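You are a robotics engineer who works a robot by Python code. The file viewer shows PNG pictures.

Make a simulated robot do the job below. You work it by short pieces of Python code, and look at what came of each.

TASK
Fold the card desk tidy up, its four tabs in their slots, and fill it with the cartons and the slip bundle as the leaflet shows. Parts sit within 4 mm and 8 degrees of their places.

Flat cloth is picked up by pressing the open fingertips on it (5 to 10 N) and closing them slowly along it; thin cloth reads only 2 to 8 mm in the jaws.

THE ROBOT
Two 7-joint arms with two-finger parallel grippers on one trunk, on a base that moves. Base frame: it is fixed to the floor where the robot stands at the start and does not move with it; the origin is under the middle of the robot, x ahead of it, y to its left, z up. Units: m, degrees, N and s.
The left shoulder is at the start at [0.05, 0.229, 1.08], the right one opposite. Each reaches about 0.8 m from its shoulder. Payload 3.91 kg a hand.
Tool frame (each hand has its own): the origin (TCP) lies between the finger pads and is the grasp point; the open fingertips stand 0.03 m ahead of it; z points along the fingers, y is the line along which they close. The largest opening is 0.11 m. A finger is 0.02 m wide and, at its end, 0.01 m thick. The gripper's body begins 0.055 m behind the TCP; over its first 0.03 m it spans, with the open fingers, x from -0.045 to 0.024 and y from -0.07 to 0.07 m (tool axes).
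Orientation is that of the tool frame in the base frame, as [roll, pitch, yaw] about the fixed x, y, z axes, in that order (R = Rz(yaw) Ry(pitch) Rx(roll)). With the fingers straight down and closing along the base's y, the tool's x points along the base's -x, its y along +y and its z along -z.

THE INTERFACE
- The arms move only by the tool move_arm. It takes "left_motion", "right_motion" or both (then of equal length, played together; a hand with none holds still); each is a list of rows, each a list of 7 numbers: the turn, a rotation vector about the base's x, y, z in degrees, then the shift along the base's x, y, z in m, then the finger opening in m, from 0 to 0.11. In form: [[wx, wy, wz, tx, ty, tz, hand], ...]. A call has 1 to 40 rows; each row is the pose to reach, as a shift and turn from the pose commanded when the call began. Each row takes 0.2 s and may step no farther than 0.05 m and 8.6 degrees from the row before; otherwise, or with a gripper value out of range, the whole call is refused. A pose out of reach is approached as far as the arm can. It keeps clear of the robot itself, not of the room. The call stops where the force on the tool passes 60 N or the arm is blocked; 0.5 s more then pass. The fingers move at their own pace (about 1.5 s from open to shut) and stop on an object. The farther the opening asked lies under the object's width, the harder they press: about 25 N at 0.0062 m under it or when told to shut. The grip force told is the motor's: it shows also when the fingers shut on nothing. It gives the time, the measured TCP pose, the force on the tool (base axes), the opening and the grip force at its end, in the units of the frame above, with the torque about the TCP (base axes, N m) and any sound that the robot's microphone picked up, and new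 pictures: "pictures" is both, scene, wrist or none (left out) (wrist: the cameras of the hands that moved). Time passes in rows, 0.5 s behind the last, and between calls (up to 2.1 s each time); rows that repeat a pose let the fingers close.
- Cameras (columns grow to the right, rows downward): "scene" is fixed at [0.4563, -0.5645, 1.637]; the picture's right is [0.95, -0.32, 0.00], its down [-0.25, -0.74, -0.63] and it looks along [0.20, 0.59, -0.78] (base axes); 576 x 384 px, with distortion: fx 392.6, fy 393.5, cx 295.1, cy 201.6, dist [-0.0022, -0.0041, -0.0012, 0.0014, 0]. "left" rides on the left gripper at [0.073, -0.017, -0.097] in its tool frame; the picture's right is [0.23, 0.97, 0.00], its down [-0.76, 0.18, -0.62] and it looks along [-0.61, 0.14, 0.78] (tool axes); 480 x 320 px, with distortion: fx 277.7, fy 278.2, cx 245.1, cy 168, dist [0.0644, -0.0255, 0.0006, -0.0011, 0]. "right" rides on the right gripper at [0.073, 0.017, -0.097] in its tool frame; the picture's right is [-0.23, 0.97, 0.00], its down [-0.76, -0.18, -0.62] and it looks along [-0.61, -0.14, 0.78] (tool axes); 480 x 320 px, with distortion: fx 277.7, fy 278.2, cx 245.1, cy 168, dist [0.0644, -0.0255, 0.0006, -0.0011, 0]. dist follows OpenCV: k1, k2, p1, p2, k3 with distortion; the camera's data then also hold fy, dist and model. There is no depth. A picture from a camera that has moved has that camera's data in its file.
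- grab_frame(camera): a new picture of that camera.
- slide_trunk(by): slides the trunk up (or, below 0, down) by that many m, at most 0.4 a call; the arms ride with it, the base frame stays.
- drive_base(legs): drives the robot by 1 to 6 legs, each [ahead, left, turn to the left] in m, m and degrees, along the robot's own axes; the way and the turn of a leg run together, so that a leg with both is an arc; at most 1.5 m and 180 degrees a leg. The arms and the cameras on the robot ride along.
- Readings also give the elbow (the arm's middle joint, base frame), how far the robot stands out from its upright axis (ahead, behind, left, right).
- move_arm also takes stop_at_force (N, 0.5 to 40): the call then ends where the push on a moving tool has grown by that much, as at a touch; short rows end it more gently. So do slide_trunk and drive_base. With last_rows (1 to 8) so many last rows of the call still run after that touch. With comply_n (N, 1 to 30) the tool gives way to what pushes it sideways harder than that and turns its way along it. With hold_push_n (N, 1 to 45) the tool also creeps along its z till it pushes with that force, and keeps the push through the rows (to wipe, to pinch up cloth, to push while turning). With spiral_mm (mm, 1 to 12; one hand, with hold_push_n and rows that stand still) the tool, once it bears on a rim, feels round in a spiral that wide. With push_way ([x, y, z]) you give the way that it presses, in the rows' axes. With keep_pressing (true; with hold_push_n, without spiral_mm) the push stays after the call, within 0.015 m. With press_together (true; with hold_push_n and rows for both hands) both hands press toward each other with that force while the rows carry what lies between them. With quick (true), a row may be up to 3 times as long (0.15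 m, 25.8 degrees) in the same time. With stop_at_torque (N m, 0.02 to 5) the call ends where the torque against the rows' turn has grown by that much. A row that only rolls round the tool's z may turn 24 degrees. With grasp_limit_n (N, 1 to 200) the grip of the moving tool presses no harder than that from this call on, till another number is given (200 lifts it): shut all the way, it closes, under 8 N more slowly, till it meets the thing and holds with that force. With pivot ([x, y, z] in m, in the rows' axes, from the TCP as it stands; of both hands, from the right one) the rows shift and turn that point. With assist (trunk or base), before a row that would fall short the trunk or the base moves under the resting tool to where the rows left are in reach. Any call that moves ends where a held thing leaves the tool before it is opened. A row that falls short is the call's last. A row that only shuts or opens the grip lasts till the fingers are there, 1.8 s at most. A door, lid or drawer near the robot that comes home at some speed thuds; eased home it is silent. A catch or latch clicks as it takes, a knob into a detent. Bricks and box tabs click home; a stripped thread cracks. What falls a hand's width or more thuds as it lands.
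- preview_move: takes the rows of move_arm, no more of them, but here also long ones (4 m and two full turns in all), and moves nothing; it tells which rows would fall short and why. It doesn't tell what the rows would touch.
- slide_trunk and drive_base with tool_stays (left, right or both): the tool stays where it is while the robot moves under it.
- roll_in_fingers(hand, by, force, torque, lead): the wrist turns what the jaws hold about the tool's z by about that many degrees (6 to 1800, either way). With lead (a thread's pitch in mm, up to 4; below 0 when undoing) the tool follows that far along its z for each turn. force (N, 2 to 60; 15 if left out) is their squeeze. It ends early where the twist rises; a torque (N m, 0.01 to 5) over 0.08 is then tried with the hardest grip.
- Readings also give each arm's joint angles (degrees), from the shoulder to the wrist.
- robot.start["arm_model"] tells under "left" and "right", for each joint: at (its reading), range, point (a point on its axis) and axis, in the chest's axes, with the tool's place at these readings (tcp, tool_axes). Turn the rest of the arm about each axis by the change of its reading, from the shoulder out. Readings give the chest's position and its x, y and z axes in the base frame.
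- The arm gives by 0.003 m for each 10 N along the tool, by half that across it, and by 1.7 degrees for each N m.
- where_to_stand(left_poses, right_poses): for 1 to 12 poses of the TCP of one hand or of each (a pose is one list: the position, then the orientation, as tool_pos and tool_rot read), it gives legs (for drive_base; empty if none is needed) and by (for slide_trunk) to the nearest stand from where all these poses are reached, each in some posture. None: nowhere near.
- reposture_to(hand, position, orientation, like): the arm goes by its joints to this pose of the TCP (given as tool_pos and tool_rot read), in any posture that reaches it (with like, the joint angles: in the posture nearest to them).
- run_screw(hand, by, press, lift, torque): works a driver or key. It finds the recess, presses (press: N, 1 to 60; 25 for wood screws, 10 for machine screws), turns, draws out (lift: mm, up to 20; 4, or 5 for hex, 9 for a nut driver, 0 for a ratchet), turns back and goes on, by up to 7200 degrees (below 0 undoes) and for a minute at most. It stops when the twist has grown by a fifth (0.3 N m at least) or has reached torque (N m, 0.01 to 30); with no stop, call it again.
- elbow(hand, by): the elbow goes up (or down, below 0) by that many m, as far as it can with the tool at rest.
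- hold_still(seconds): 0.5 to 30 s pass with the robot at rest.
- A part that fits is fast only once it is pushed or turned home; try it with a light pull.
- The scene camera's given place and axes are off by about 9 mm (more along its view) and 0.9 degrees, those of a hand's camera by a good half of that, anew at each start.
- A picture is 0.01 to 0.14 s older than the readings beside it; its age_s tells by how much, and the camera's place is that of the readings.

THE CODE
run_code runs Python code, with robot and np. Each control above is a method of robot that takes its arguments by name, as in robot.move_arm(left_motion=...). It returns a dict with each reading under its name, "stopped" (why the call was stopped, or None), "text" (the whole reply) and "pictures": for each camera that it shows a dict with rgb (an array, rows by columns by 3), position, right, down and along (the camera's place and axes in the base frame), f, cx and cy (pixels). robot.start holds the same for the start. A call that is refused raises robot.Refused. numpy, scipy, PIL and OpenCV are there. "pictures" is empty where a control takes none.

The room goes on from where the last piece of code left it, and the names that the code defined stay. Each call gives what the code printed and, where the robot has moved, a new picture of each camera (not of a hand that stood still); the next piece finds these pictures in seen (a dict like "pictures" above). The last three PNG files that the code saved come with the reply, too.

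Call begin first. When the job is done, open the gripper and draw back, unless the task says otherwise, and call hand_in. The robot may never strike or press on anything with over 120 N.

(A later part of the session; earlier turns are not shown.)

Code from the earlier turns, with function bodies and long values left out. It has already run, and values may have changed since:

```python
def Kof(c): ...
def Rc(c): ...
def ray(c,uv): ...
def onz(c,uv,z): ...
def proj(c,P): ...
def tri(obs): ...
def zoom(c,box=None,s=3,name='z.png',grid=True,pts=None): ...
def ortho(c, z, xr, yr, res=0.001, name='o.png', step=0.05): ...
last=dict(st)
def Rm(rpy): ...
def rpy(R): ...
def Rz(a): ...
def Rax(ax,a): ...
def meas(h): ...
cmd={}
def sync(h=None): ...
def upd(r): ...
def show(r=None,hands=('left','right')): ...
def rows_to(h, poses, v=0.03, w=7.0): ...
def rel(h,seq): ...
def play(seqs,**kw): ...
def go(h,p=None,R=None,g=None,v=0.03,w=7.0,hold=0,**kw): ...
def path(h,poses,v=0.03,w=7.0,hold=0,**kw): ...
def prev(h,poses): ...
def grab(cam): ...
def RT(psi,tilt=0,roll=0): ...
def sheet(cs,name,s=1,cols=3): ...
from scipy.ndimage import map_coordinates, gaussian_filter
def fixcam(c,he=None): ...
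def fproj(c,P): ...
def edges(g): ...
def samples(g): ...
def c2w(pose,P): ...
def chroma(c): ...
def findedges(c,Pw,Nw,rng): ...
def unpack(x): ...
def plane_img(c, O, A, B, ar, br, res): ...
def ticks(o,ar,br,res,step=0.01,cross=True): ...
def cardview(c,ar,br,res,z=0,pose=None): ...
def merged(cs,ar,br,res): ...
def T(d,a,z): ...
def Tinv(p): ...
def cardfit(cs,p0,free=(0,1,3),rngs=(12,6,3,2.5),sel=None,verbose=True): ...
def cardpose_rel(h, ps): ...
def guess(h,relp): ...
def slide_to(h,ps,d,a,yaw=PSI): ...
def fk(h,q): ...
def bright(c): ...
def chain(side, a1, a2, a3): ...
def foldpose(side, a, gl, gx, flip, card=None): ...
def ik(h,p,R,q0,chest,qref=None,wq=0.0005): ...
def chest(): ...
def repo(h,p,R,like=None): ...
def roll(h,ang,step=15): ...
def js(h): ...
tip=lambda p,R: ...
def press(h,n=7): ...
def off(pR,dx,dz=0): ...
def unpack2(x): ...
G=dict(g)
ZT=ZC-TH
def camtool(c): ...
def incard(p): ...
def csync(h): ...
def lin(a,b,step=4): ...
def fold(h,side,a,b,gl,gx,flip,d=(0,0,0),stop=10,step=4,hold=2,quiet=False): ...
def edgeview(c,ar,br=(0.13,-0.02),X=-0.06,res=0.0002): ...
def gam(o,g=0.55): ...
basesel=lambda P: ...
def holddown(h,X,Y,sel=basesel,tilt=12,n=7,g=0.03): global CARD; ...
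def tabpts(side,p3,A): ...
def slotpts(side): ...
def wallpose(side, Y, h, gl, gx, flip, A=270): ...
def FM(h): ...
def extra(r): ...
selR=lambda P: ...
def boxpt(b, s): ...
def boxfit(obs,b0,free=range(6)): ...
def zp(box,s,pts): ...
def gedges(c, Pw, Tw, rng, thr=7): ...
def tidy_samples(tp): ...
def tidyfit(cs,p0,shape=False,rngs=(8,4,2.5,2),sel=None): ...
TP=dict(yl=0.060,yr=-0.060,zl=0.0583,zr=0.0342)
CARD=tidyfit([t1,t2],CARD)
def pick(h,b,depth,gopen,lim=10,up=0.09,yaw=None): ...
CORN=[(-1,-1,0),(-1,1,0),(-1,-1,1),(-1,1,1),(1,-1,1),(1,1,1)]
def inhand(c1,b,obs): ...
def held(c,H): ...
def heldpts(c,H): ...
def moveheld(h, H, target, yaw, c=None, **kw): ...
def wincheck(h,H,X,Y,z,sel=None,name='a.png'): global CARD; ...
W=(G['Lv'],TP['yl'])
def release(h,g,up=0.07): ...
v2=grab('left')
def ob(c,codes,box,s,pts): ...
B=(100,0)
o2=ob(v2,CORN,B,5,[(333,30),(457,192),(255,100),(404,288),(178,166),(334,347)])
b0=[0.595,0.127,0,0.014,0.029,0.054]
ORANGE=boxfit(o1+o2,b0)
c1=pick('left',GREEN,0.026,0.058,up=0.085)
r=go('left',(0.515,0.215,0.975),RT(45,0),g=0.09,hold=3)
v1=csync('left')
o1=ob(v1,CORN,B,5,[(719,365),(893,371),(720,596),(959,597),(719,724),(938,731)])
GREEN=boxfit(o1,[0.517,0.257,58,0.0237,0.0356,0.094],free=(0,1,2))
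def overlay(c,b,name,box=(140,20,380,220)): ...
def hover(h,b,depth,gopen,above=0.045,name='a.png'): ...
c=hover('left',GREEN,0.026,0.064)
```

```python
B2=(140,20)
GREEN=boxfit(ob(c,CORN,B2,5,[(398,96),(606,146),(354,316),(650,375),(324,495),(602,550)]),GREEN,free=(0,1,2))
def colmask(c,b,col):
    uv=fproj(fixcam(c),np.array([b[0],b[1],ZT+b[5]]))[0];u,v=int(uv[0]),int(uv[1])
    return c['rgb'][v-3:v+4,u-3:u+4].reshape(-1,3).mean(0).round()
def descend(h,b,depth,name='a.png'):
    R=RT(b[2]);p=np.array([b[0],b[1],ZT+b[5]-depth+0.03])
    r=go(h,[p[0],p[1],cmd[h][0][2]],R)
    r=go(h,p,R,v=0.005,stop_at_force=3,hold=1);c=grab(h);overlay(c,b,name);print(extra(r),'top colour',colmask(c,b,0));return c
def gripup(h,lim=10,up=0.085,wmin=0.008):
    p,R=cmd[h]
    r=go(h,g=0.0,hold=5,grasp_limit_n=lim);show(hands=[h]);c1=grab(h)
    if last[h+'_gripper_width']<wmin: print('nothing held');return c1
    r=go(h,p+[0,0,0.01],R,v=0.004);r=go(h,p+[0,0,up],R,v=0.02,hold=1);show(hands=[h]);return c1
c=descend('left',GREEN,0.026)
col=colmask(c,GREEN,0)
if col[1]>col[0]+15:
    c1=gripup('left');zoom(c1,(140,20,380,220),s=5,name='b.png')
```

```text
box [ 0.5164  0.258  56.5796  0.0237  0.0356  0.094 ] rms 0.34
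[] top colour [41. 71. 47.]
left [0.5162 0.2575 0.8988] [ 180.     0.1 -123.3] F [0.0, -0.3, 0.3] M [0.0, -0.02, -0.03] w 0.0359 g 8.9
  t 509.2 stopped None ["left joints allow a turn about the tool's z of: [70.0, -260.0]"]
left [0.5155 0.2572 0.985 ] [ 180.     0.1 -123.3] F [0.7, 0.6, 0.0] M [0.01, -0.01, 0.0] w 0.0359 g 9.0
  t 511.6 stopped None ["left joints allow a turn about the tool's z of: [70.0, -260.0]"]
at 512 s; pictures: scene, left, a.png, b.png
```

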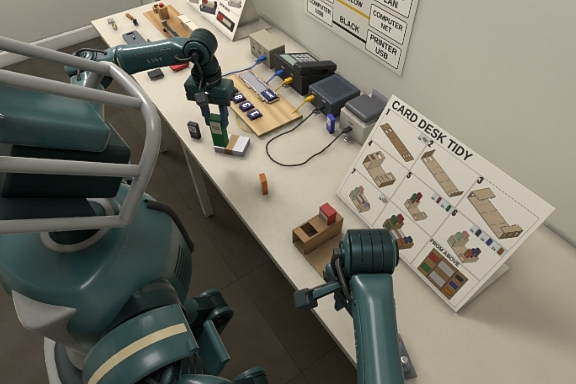

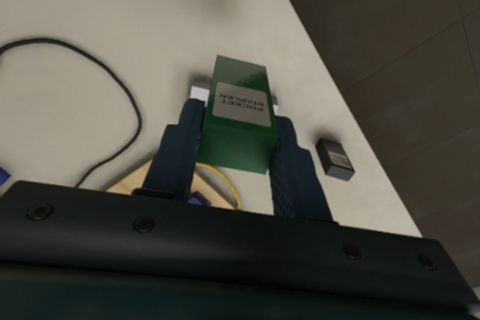

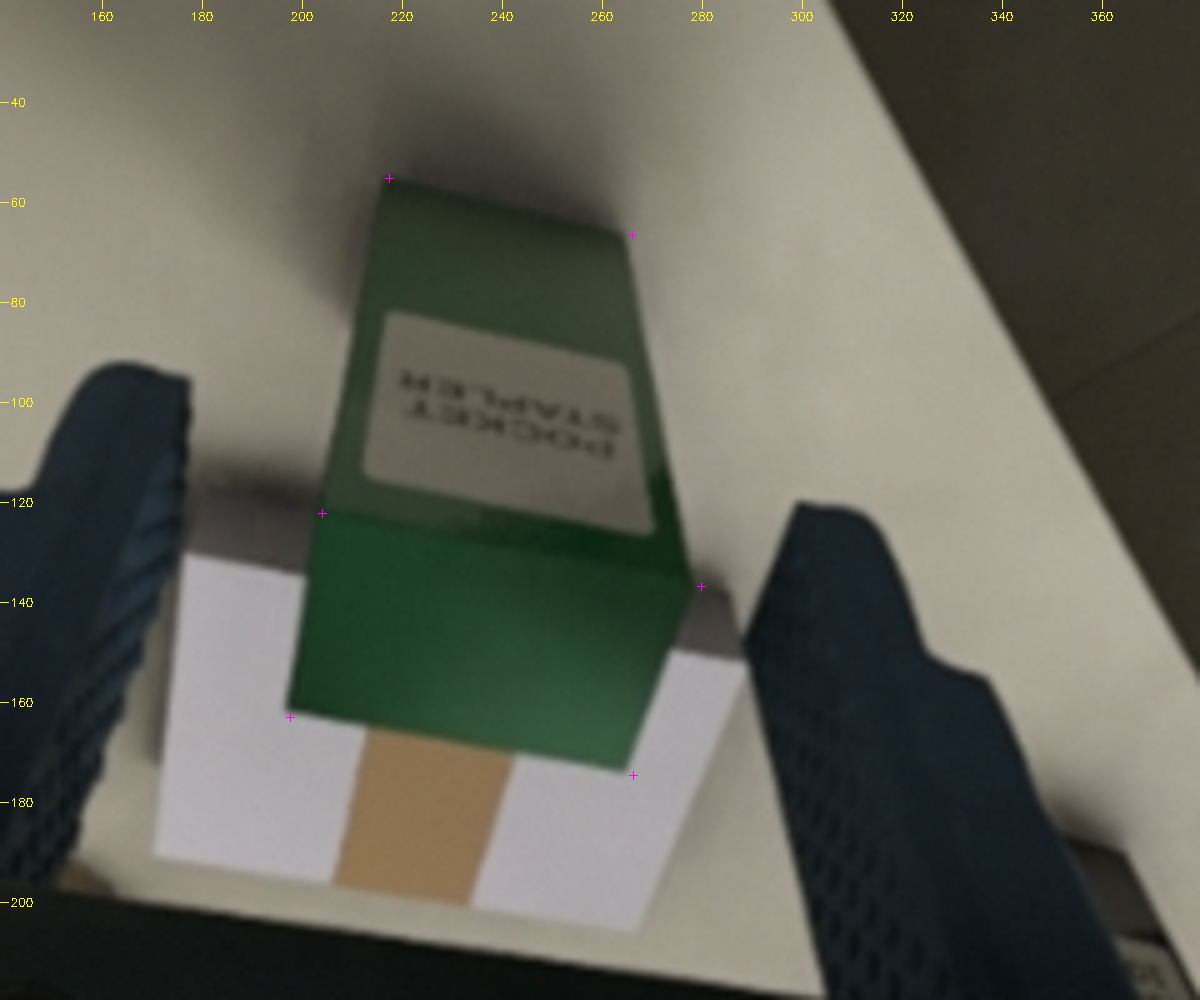

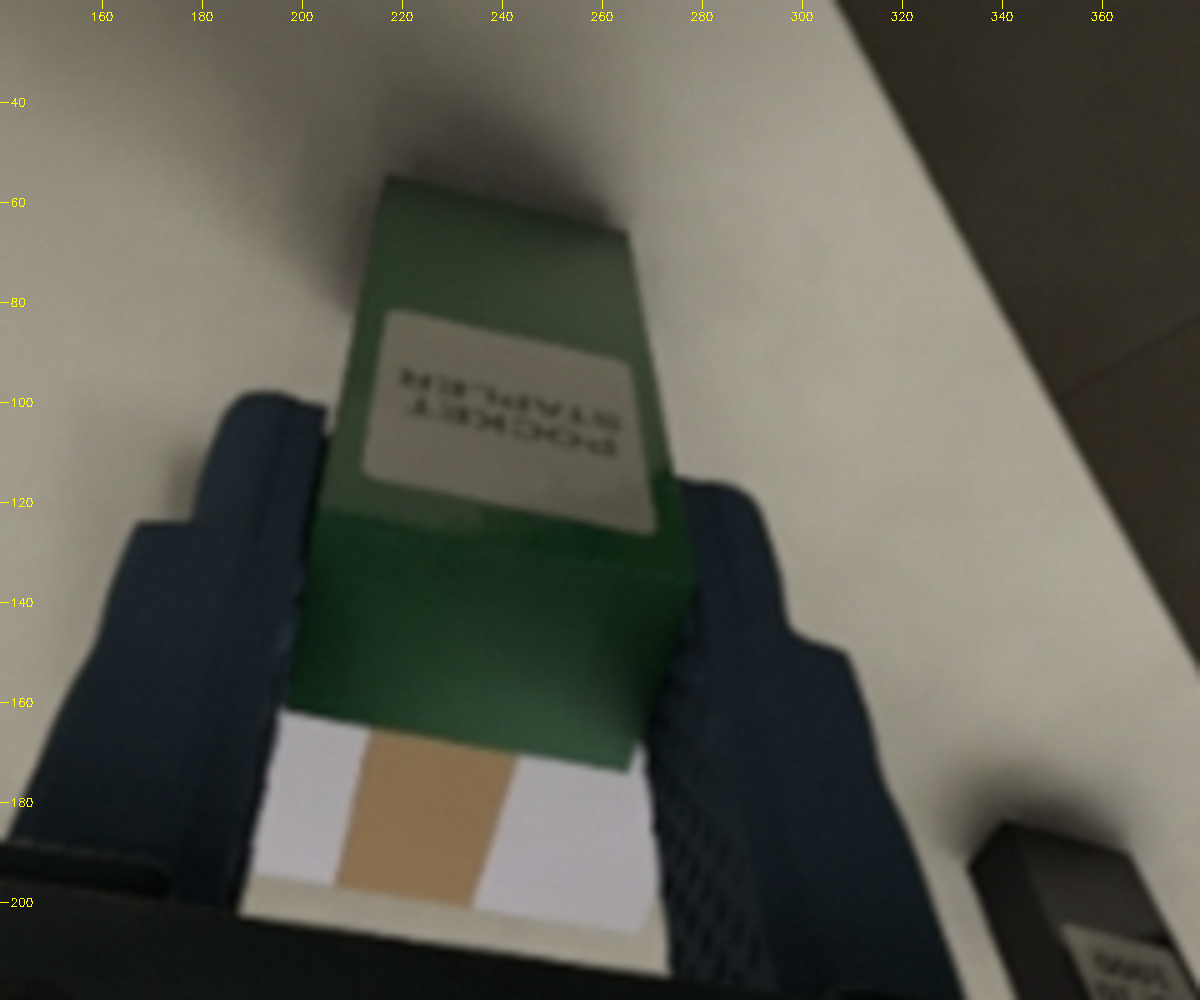

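```python
H=inhand(c1,GREEN,zip(CORN,zp(B2,5,[(387,174),(628,231),(315,511),(695,581),(285,707),(628,772)])))
r=go('left',(0.60,0.03,0.99),RT(16),hold=1);c=grab('left');tidyfit([c],CARD)
W=(-G['Lv'],TP['yl'])
r=moveheld('left',H,c2w(CARD,[W[0],W[1],0.085]),CARD[3],hold=1)
r=moveheld('left',H,c2w(CARD,[W[0],W[1],0.066]),CARD[3],v=0.008,hold=2)
c,ps,e,rv=wincheck('left',H,*W,0.066,sel=lambda P:(P[:,1]<0)|(P[:,0]<-0.035))
```

```text
box [ 0.5162  0.2585 56.4858  0.0237  0.0356  0.094 ] rms 0.43
Traceback (most recent call last):
  File "code79", line 3, in <module>
    r=go('left',(0.60,0.03,0.99),RT(16),hold=1);c=grab('left');tidyfit([c],CARD)
                                                               ~~~~~~~^^^^^^^^^^
  File "code70", line 51, in tidyfit
    s=least_squares(res,np.r_[ps[[0,1,3]],[tp[k] for k in ks]],loss='soft_l1',f_scale=0.7,x_scale=[1e-3,1e-3,0.1]+[1e-3]*len(ks));ps,tp=un(s.x)
  File "code70", line 50, in res
    return np.concatenate([np.sum((fproj(c,Pw[i])-uv)*n,1) for c,i,uv,n in obs])
           ~~~~~~~~~~~~~~^^^^^^^^^^^^^^^^^^^^^^^^^^^^^^^^^^^^^^^^^^^^^^^^^^^^^^^
ValueError: need at least one array to concatenate
at 514 s; pictures: scene, left
```

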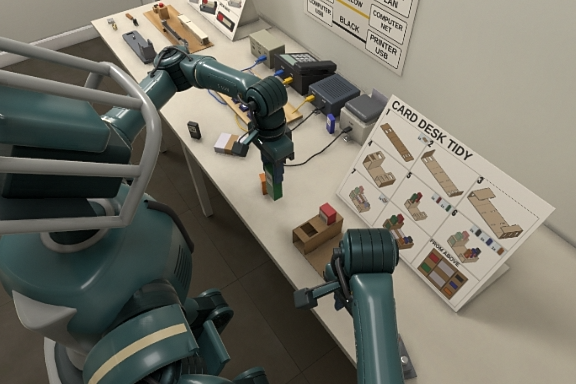

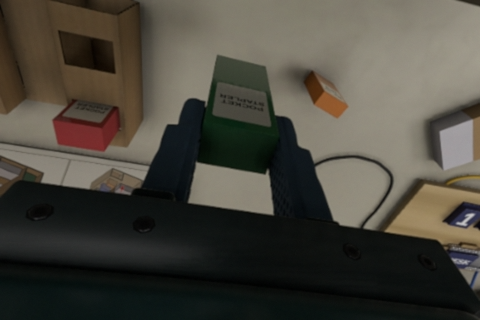

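```python
def findedges(c,Pw,Nw,rng,thr=6,lev=17):
    uv=fproj(c,Pw);n=fproj(c,Pw+Nw*0.001)-uv
    T_=np.cross(Nw,[0,0,1.]);t=fproj(c,Pw+T_*0.001)-uv;t/=np.linalg.norm(t,axis=1)[:,None]
    n=n-t*np.sum(n*t,1)[:,None];n/=np.linalg.norm(n,axis=1)[:,None]
    ch=chroma(c);s=np.arange(-rng-2,rng+2.01,0.25);out=[]
    front=((Pw-c['position'])@np.array(c['along']))>0.05
    for i in range(len(uv)):
        if not(front[i] and 6<uv[i,0]<ch.shape[1]-6 and 6<uv[i,1]<ch.shape[0]-6): continue
        pr=np.mean([map_coordinates(ch,[uv[i,1]+s*n[i,1]+k*t[i,1],uv[i,0]+s*n[i,0]+k*t[i,0]],order=1) for k in(-2,-1,0,1,2)],0)
        if pr.min()<-4: continue
        d=pr[:-8]-pr[8:];j=np.argmax(d)
        if d[j]<thr or j==0 or j==len(d)-1 or pr[j]<lev: continue
        w=np.clip(d-0.6*d[j],0,None);w[np.abs(np.arange(len(d))-j)>8]=0
        out.append((i,uv[i]+(w*s[4:-4]).sum()/w.sum()*n[i],n[i]))
    return out
W=(-G['Lv'],TP['yl'])
r=moveheld('left',H,c2w(CARD,[W[0]-0.03,W[1],0.085]),CARD[3],hold=2);c=grab('left')
zoom(gam(c['rgb'],0.7),s=3,name='b.png',pts=fproj(fixcam(c),c2w(CARD,tidy_samples(TP)[0])))
tidyfit([c],CARD,sel=lambda P:(P[:,1]<0)|(P[:,0]<-0.035))
```

```text
tidy [ 0.6944 -0.1271  0.8033 16.8796]  n 57 med 0.25
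at 516 s; pictures: scene, left, b.png
```

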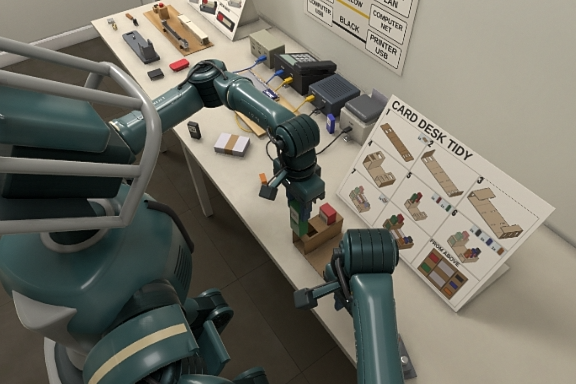

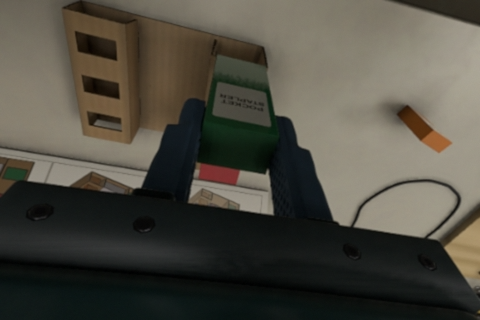

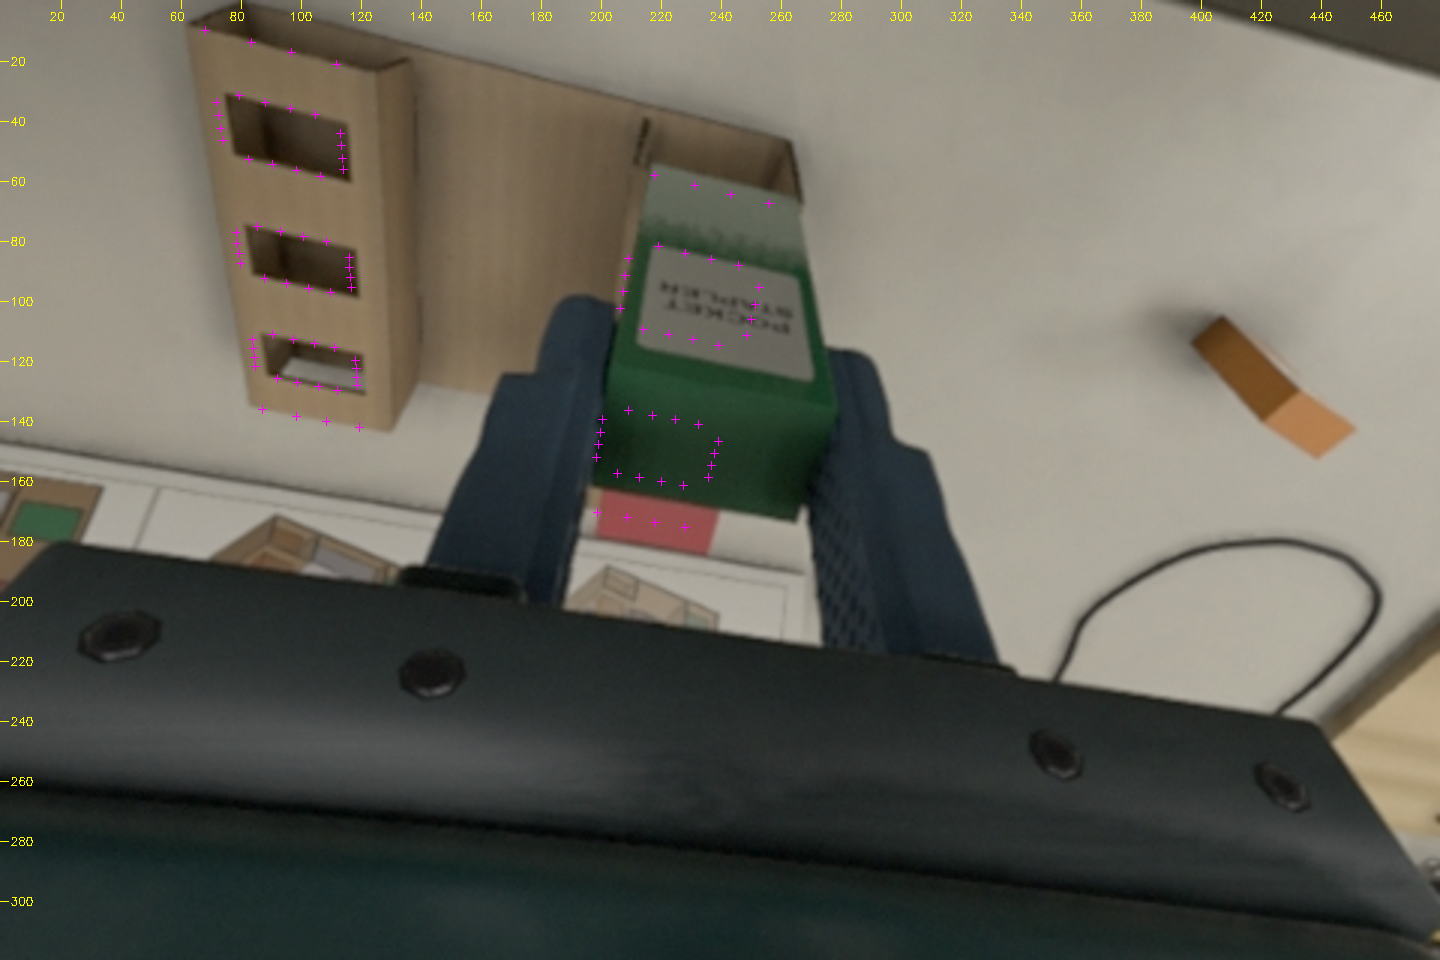

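```python
selG=lambda P:(P[:,1]<0)|(P[:,0]<-0.035)
CARD=tidyfit([c],CARD,sel=selG)
r=moveheld('left',H,c2w(CARD,[W[0],W[1],0.075]),CARD[3],c=c,v=0.01)
r=go('left',cmd['left'][0]-[0,0,0.009],v=0.005,hold=2)
c,ps,e,rv=wincheck('left',H,*W,0.066,sel=selG)
```

```text
tidy [ 0.6944 -0.1271  0.8033 16.8796]  n 57 med 0.25
tidy [ 0.6949 -0.1276  0.8033 16.9665]  n 49 med 0.19
bottom in tidy [-0.0282  0.06    0.0666] err [-0.0002  0.      0.0006] rot [-0.1   0.41 -0.34]
at 518 s; pictures: scene, left, a.png
```

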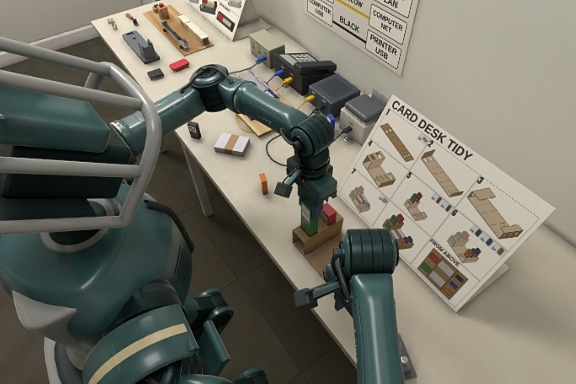

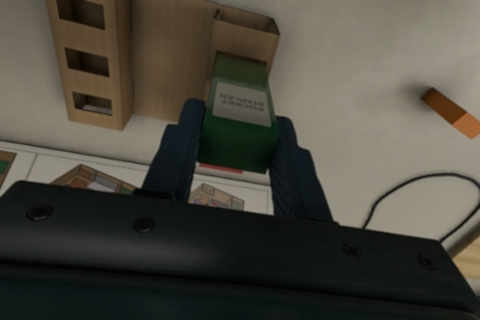

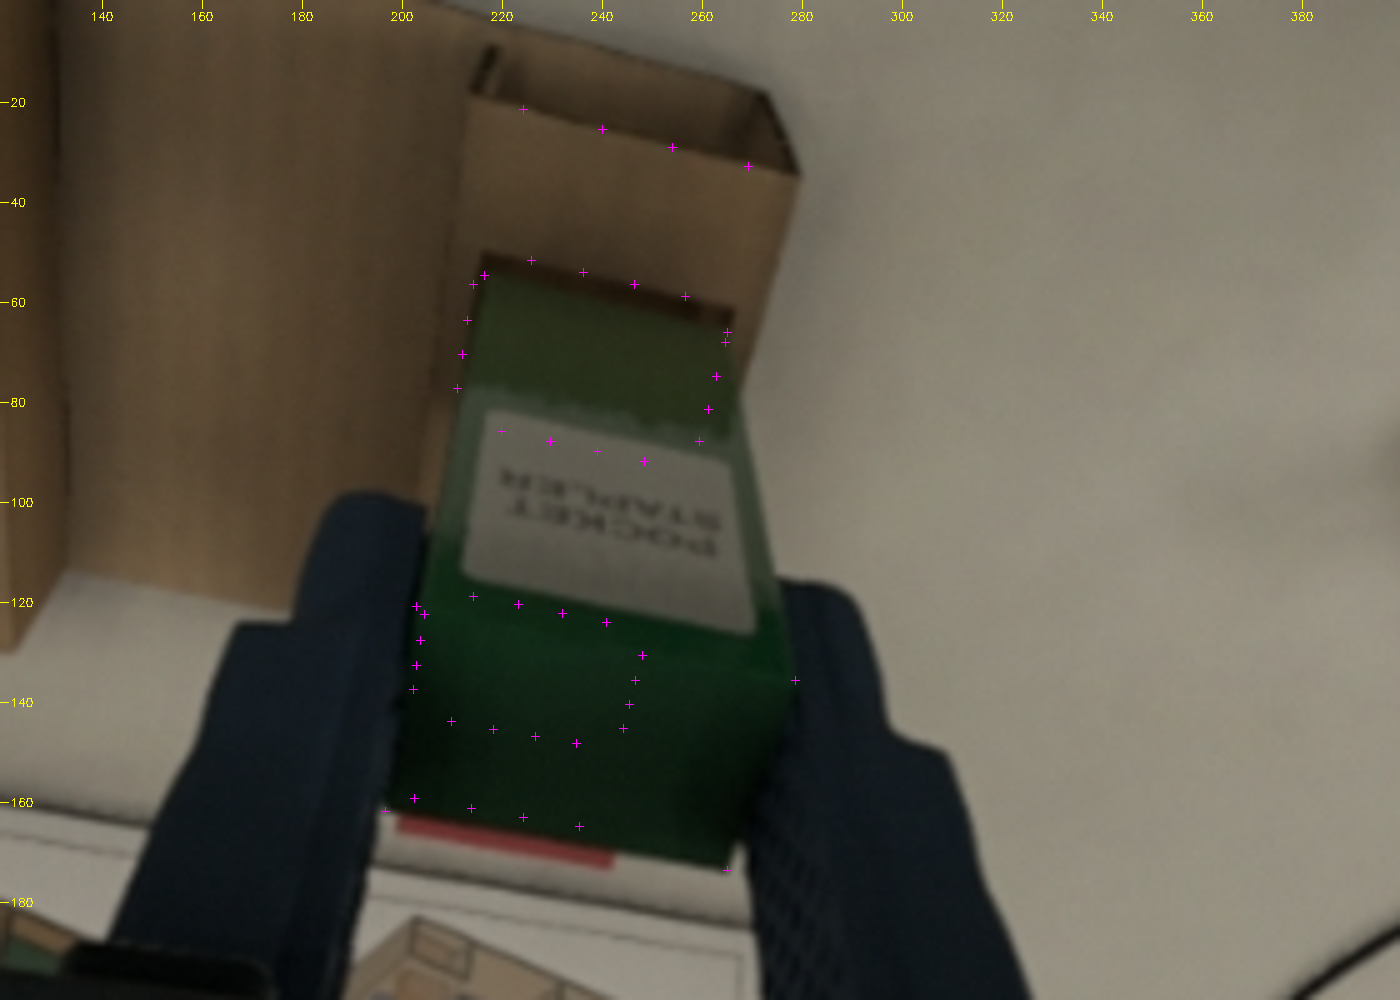

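```python
def insert(h,H,z0,ztop):
    p0=cmd[h][0].copy()
    r=go(h,p0-[0,0,z0-ztop+0.006],v=0.0015,stop_at_force=2.5);print(*FM(h),extra(r))
    if not r['stopped']:
        r=go(h,p0-[0,0,z0-0.006],v=0.003,stop_at_force=2.5);print(*FM(h),extra(r))
    if not r['stopped']:
        r=go(h,p0-[0,0,z0+0.004],v=0.001,stop_at_force=2.5);print(*FM(h),extra(r))
    c=grab(h);e=incard(held(c,H)[0]);print('bottom',e);zoom(gam(c['rgb'],0.75),s=3,name='b.png');return e
e=insert('left',H,0.066,TP['zl'])
if abs(e[2])<0.003: release('left',0.05)
```

```text
F [ 0.4  0.4 -0.6] M [0.03 0.   0.04] []
F [-0.   0.3 -0.1] M [ 0.03 -0.02  0.01] []
F [-0.3  0.7 -0.8] M [-0.02 -0.02  0.  ] ["stopped in row 9 (left hand): the force on the tool changed by as much as was asked; the commanded pose now lies on the row's line, as far along as the tool got"]
bottom [-0.0281  0.0604  0.0014]
[]
at 530 s; pictures: scene, left, b.png
```

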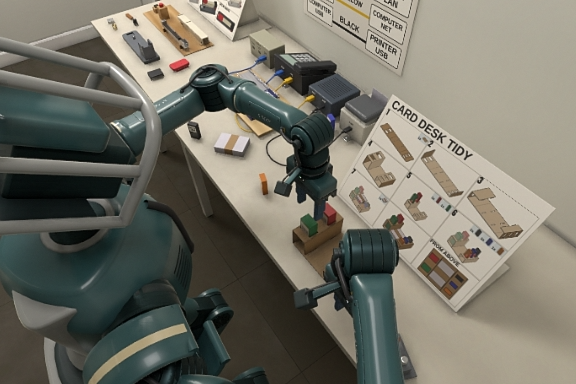

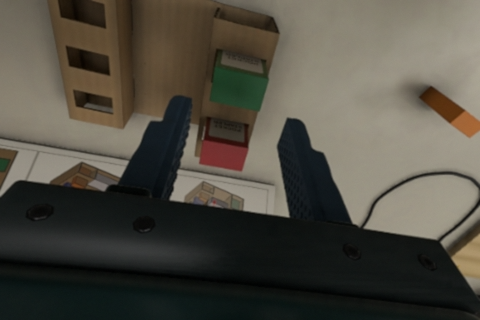

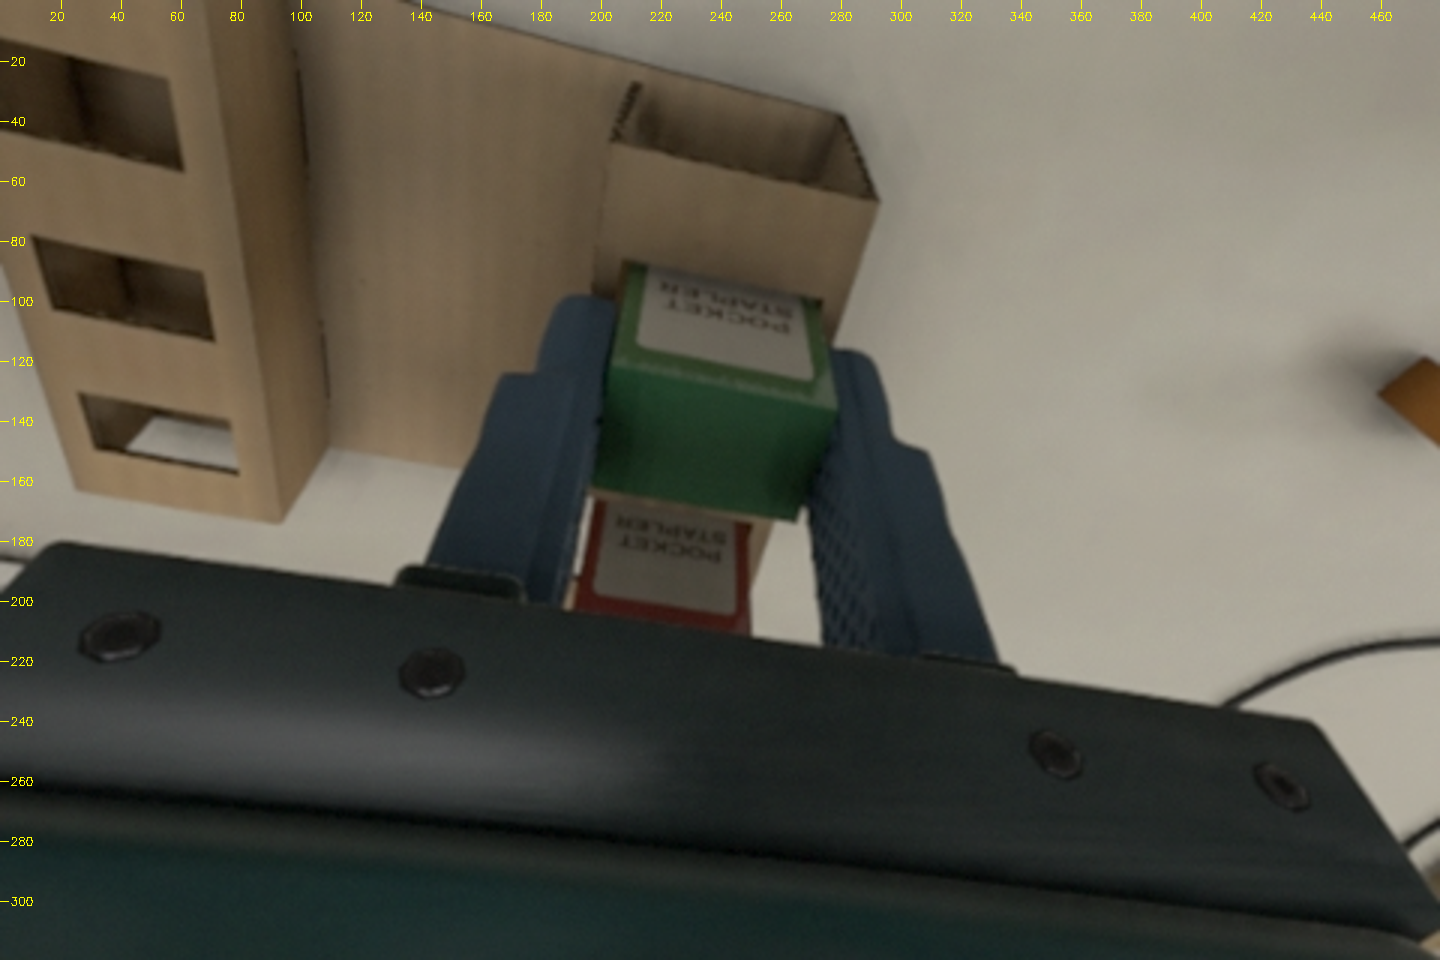

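```python
r=go('left',(0.62,0.0,1.0),RT(16));
r=go('left',(0.44,0.37,0.95),RT(20),g=0.08,hold=1);v1=csync('left');js('left');print(extra(r),last['text'].split('\n')[-7:-5])
print(prev('left',[((0.43,0.40,0.93),RT(-30))]))
r=go('left',(0.435,0.385,0.925),RT(-15),hold=1);v2=grab('left');js('left')
zoom(v1,(100,0,380,200),s=5,name='a.png');zoom(v2,(100,0,380,200),s=5,name='b.png')
```

```text
left [88.5, 98.0, -77.7, 113.5, -85.7, 99.9, -156.2] [0.1459, 0.3681, 1.0866] chest z 1.0818
[] ['right_elbow: [0.5098, -0.6249, 1.1212]', "left joints allow a turn about the tool's z of: [10.0, -320.0]"]
left hand would fall short: row 1 (row 1: joint 7 at its end (1 is at the shoulder); short by 0.028 m and 36.0 degrees; another posture of the arm reaches the last pose; with assist the robot looks for a place from which the rows are in reach)
!! off target left [ 0.003  -0.0089  0.0125]
left [91.9, 98.4, -81.8, 112.5, -86.6, 99.4, -172.3] [0.143, 0.3679, 1.0766] chest z 1.0773
at 538 s; pictures: scene, left, a.png, b.png
```

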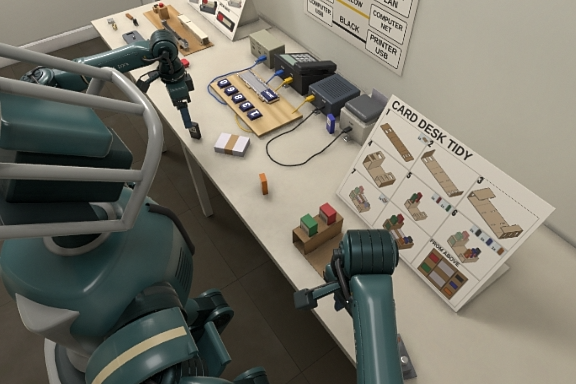

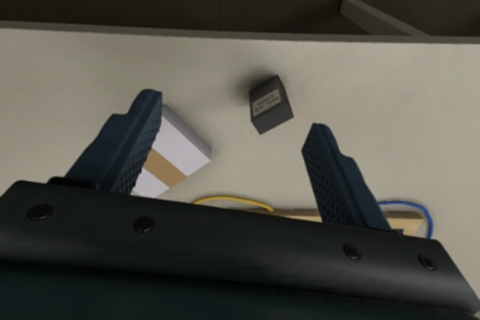

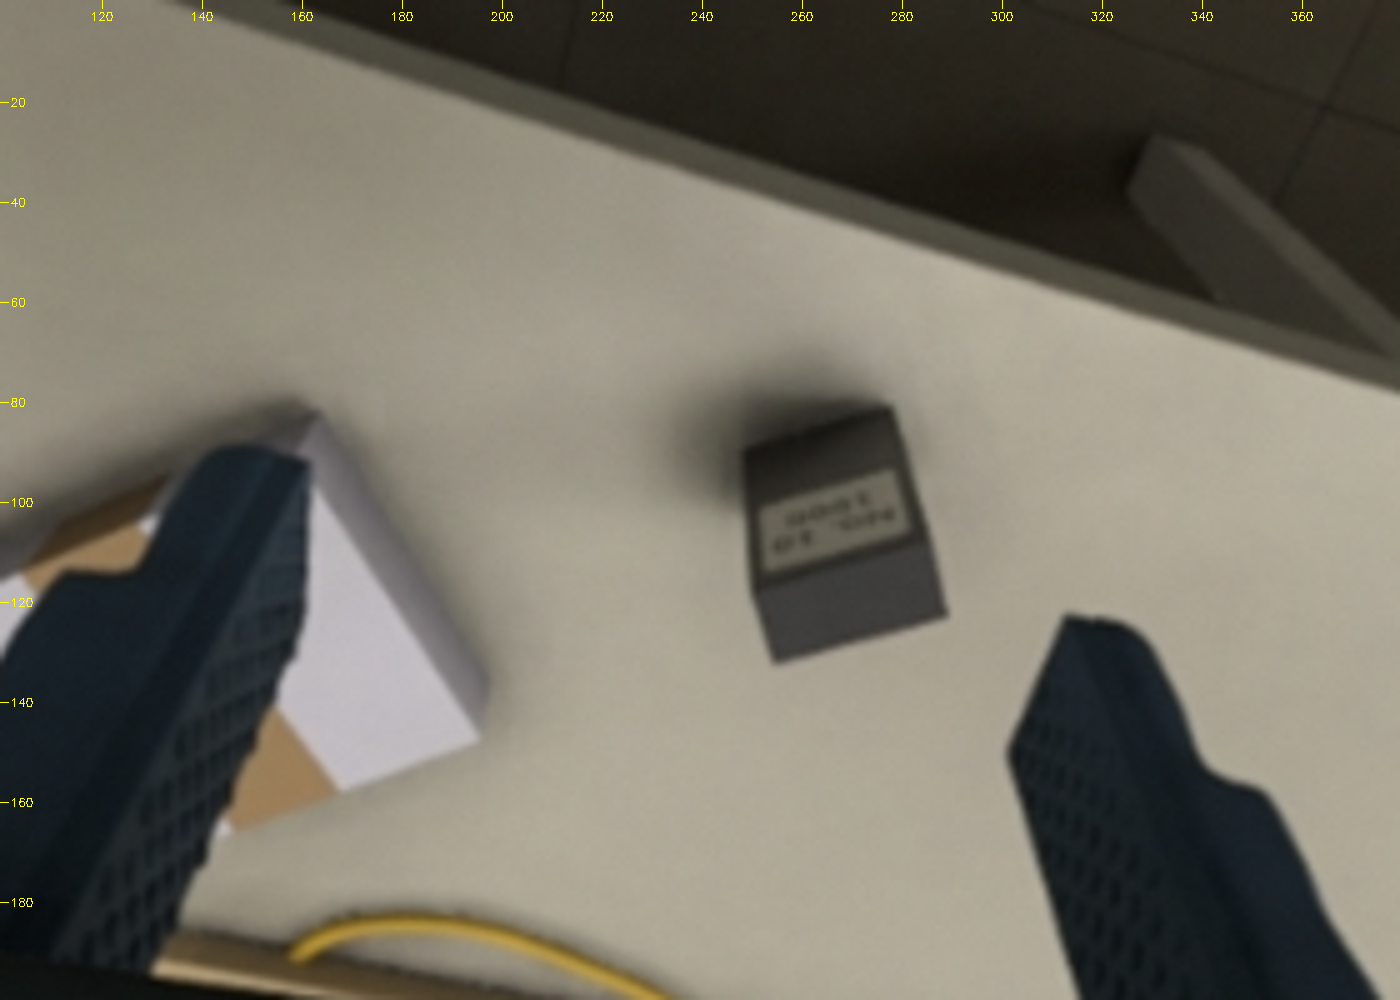

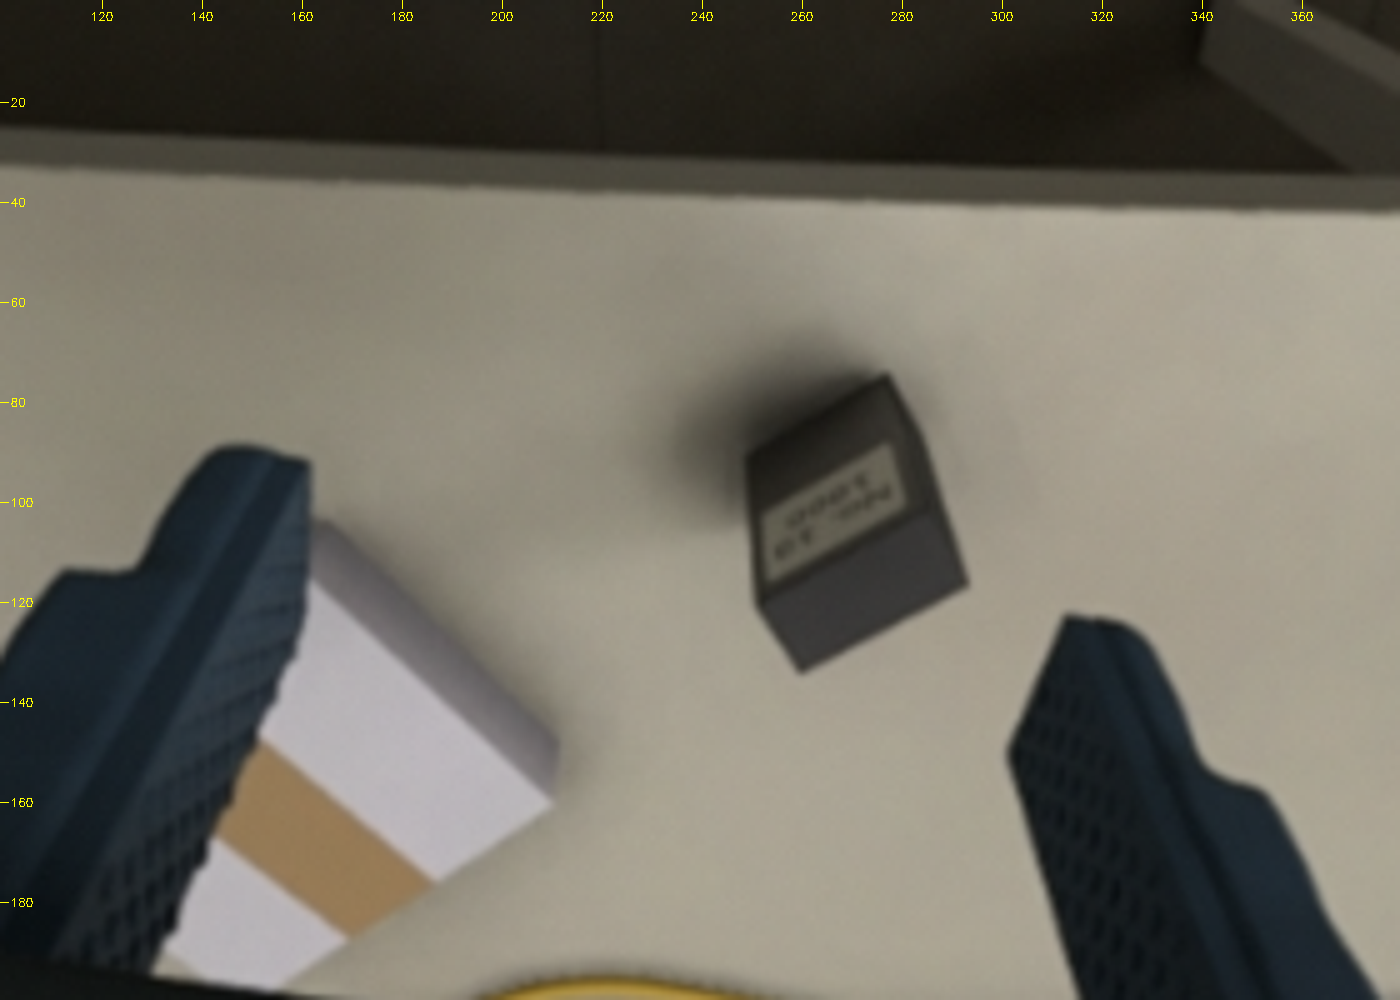

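```python
o1=ob(v1,CORN,B,5,[(742,451),(892,404),(752,591),(926,541),(774,665),(949,616)])
o2=ob(v2,CORN,B,5,[(745,455),(888,371),(756,603),(926,510),(801,675),(970,585)])
b0=[0.46,0.42,50,0.015,0.030,0.054]
boxfit(o1,b0);BLACK=boxfit(o1+o2,[0.46,0.42,50,0.0151,0.030,0.0537],free=(0,1,2))
csync('left')
c=hover('left',BLACK,0.015,0.056,above=0.04)
```

```text
box [ 0.4552  0.4086 50.4008  0.0143  0.0292  0.0552] rms 0.24
box [ 0.4564  0.4095 49.911   0.0151  0.03    0.0537] rms 0.71
[]
at 540 s; pictures: scene, left, a.png
```

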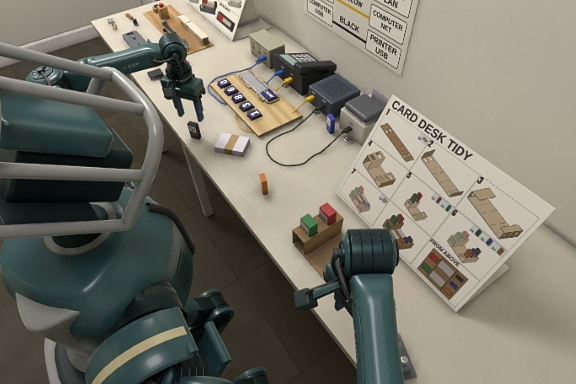

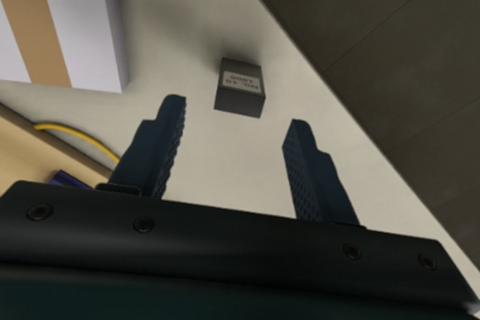

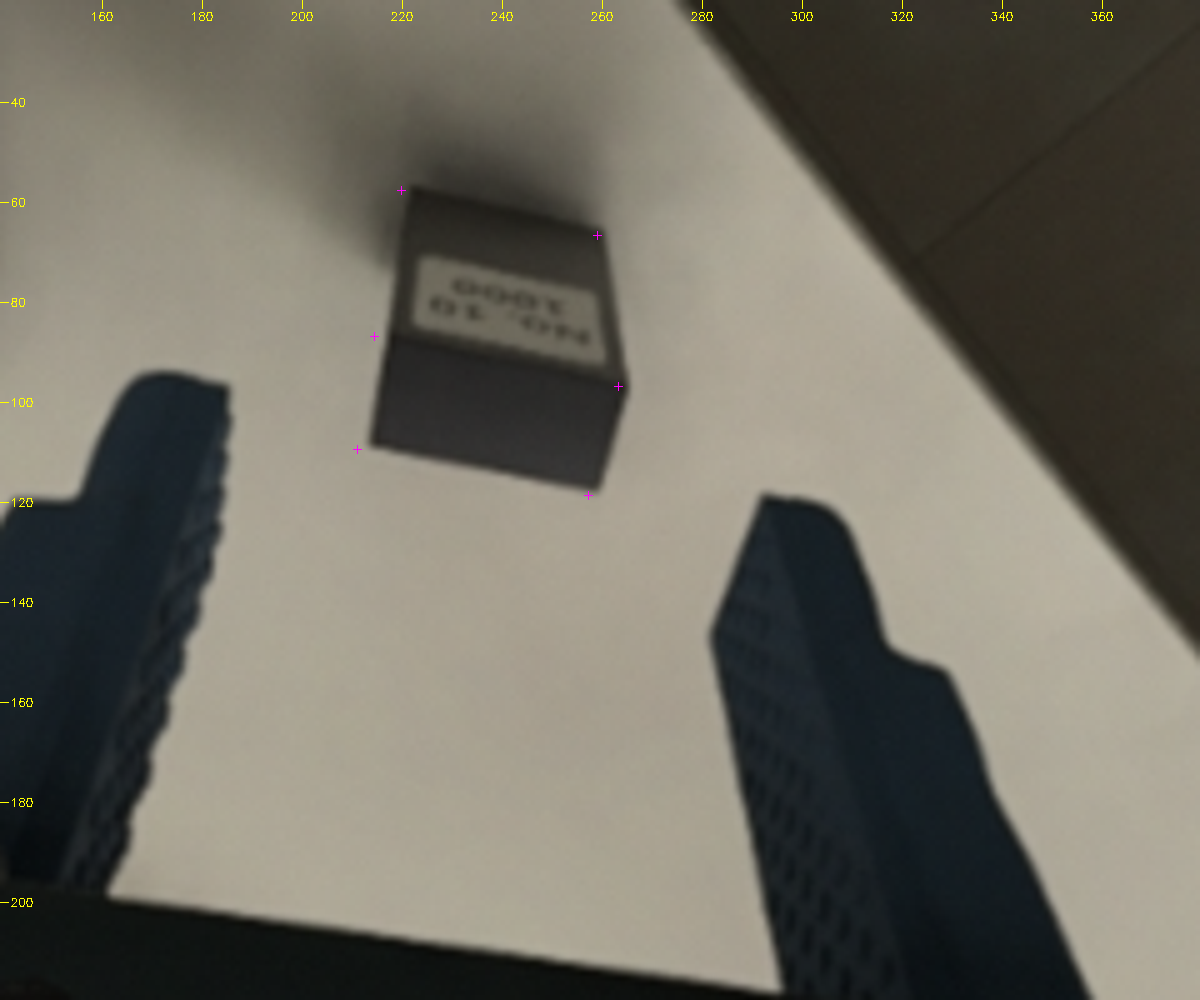

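```python
o=ob(c,CORN,B2,5,[(410,185),(604,228),(387,334),(629,383),(369,445),(599,491)])
boxfit(o,BLACK);BLACK=boxfit(o,[*BLACK[:3],0.0148,0.0296,0.054],free=(0,1,2))
c=descend('left',BLACK,0.015)
if colmask(c,BLACK,0).sum()<220:
    c1=gripup('left',up=0.125);zoom(gam(c1['rgb'],0.7),(160,60,340,200),s=7,name='b.png')
```

```text
box [ 0.4547  0.4092 50.1096  0.0147  0.0296  0.055 ] rms 0.12
box [ 0.4549  0.4094 50.1395  0.0148  0.0296  0.054 ] rms 0.24
[] top colour [31. 30. 29.]
left [0.4544 0.4085 0.8701] [-179.9   -0.2 -129.6] F [-0.3, -0.5, 0.2] M [-0.01, -0.02, 0.0] w 0.0294 g 9.3
  t 545.4 stopped None ["left joints allow a turn about the tool's z of: [40.0, -300.0]"]
left [0.4551 0.4093 0.9958] [-179.8   -0.2 -129.6] F [-0.3, -0.2, 0.2] M [0.0, -0.02, -0.01] w 0.0294 g 9.1
  t 548.0 stopped None ["left joints allow a turn about the tool's z of: [40.0, -300.0]"]
at 548 s; pictures: scene, left, a.png, b.png
```

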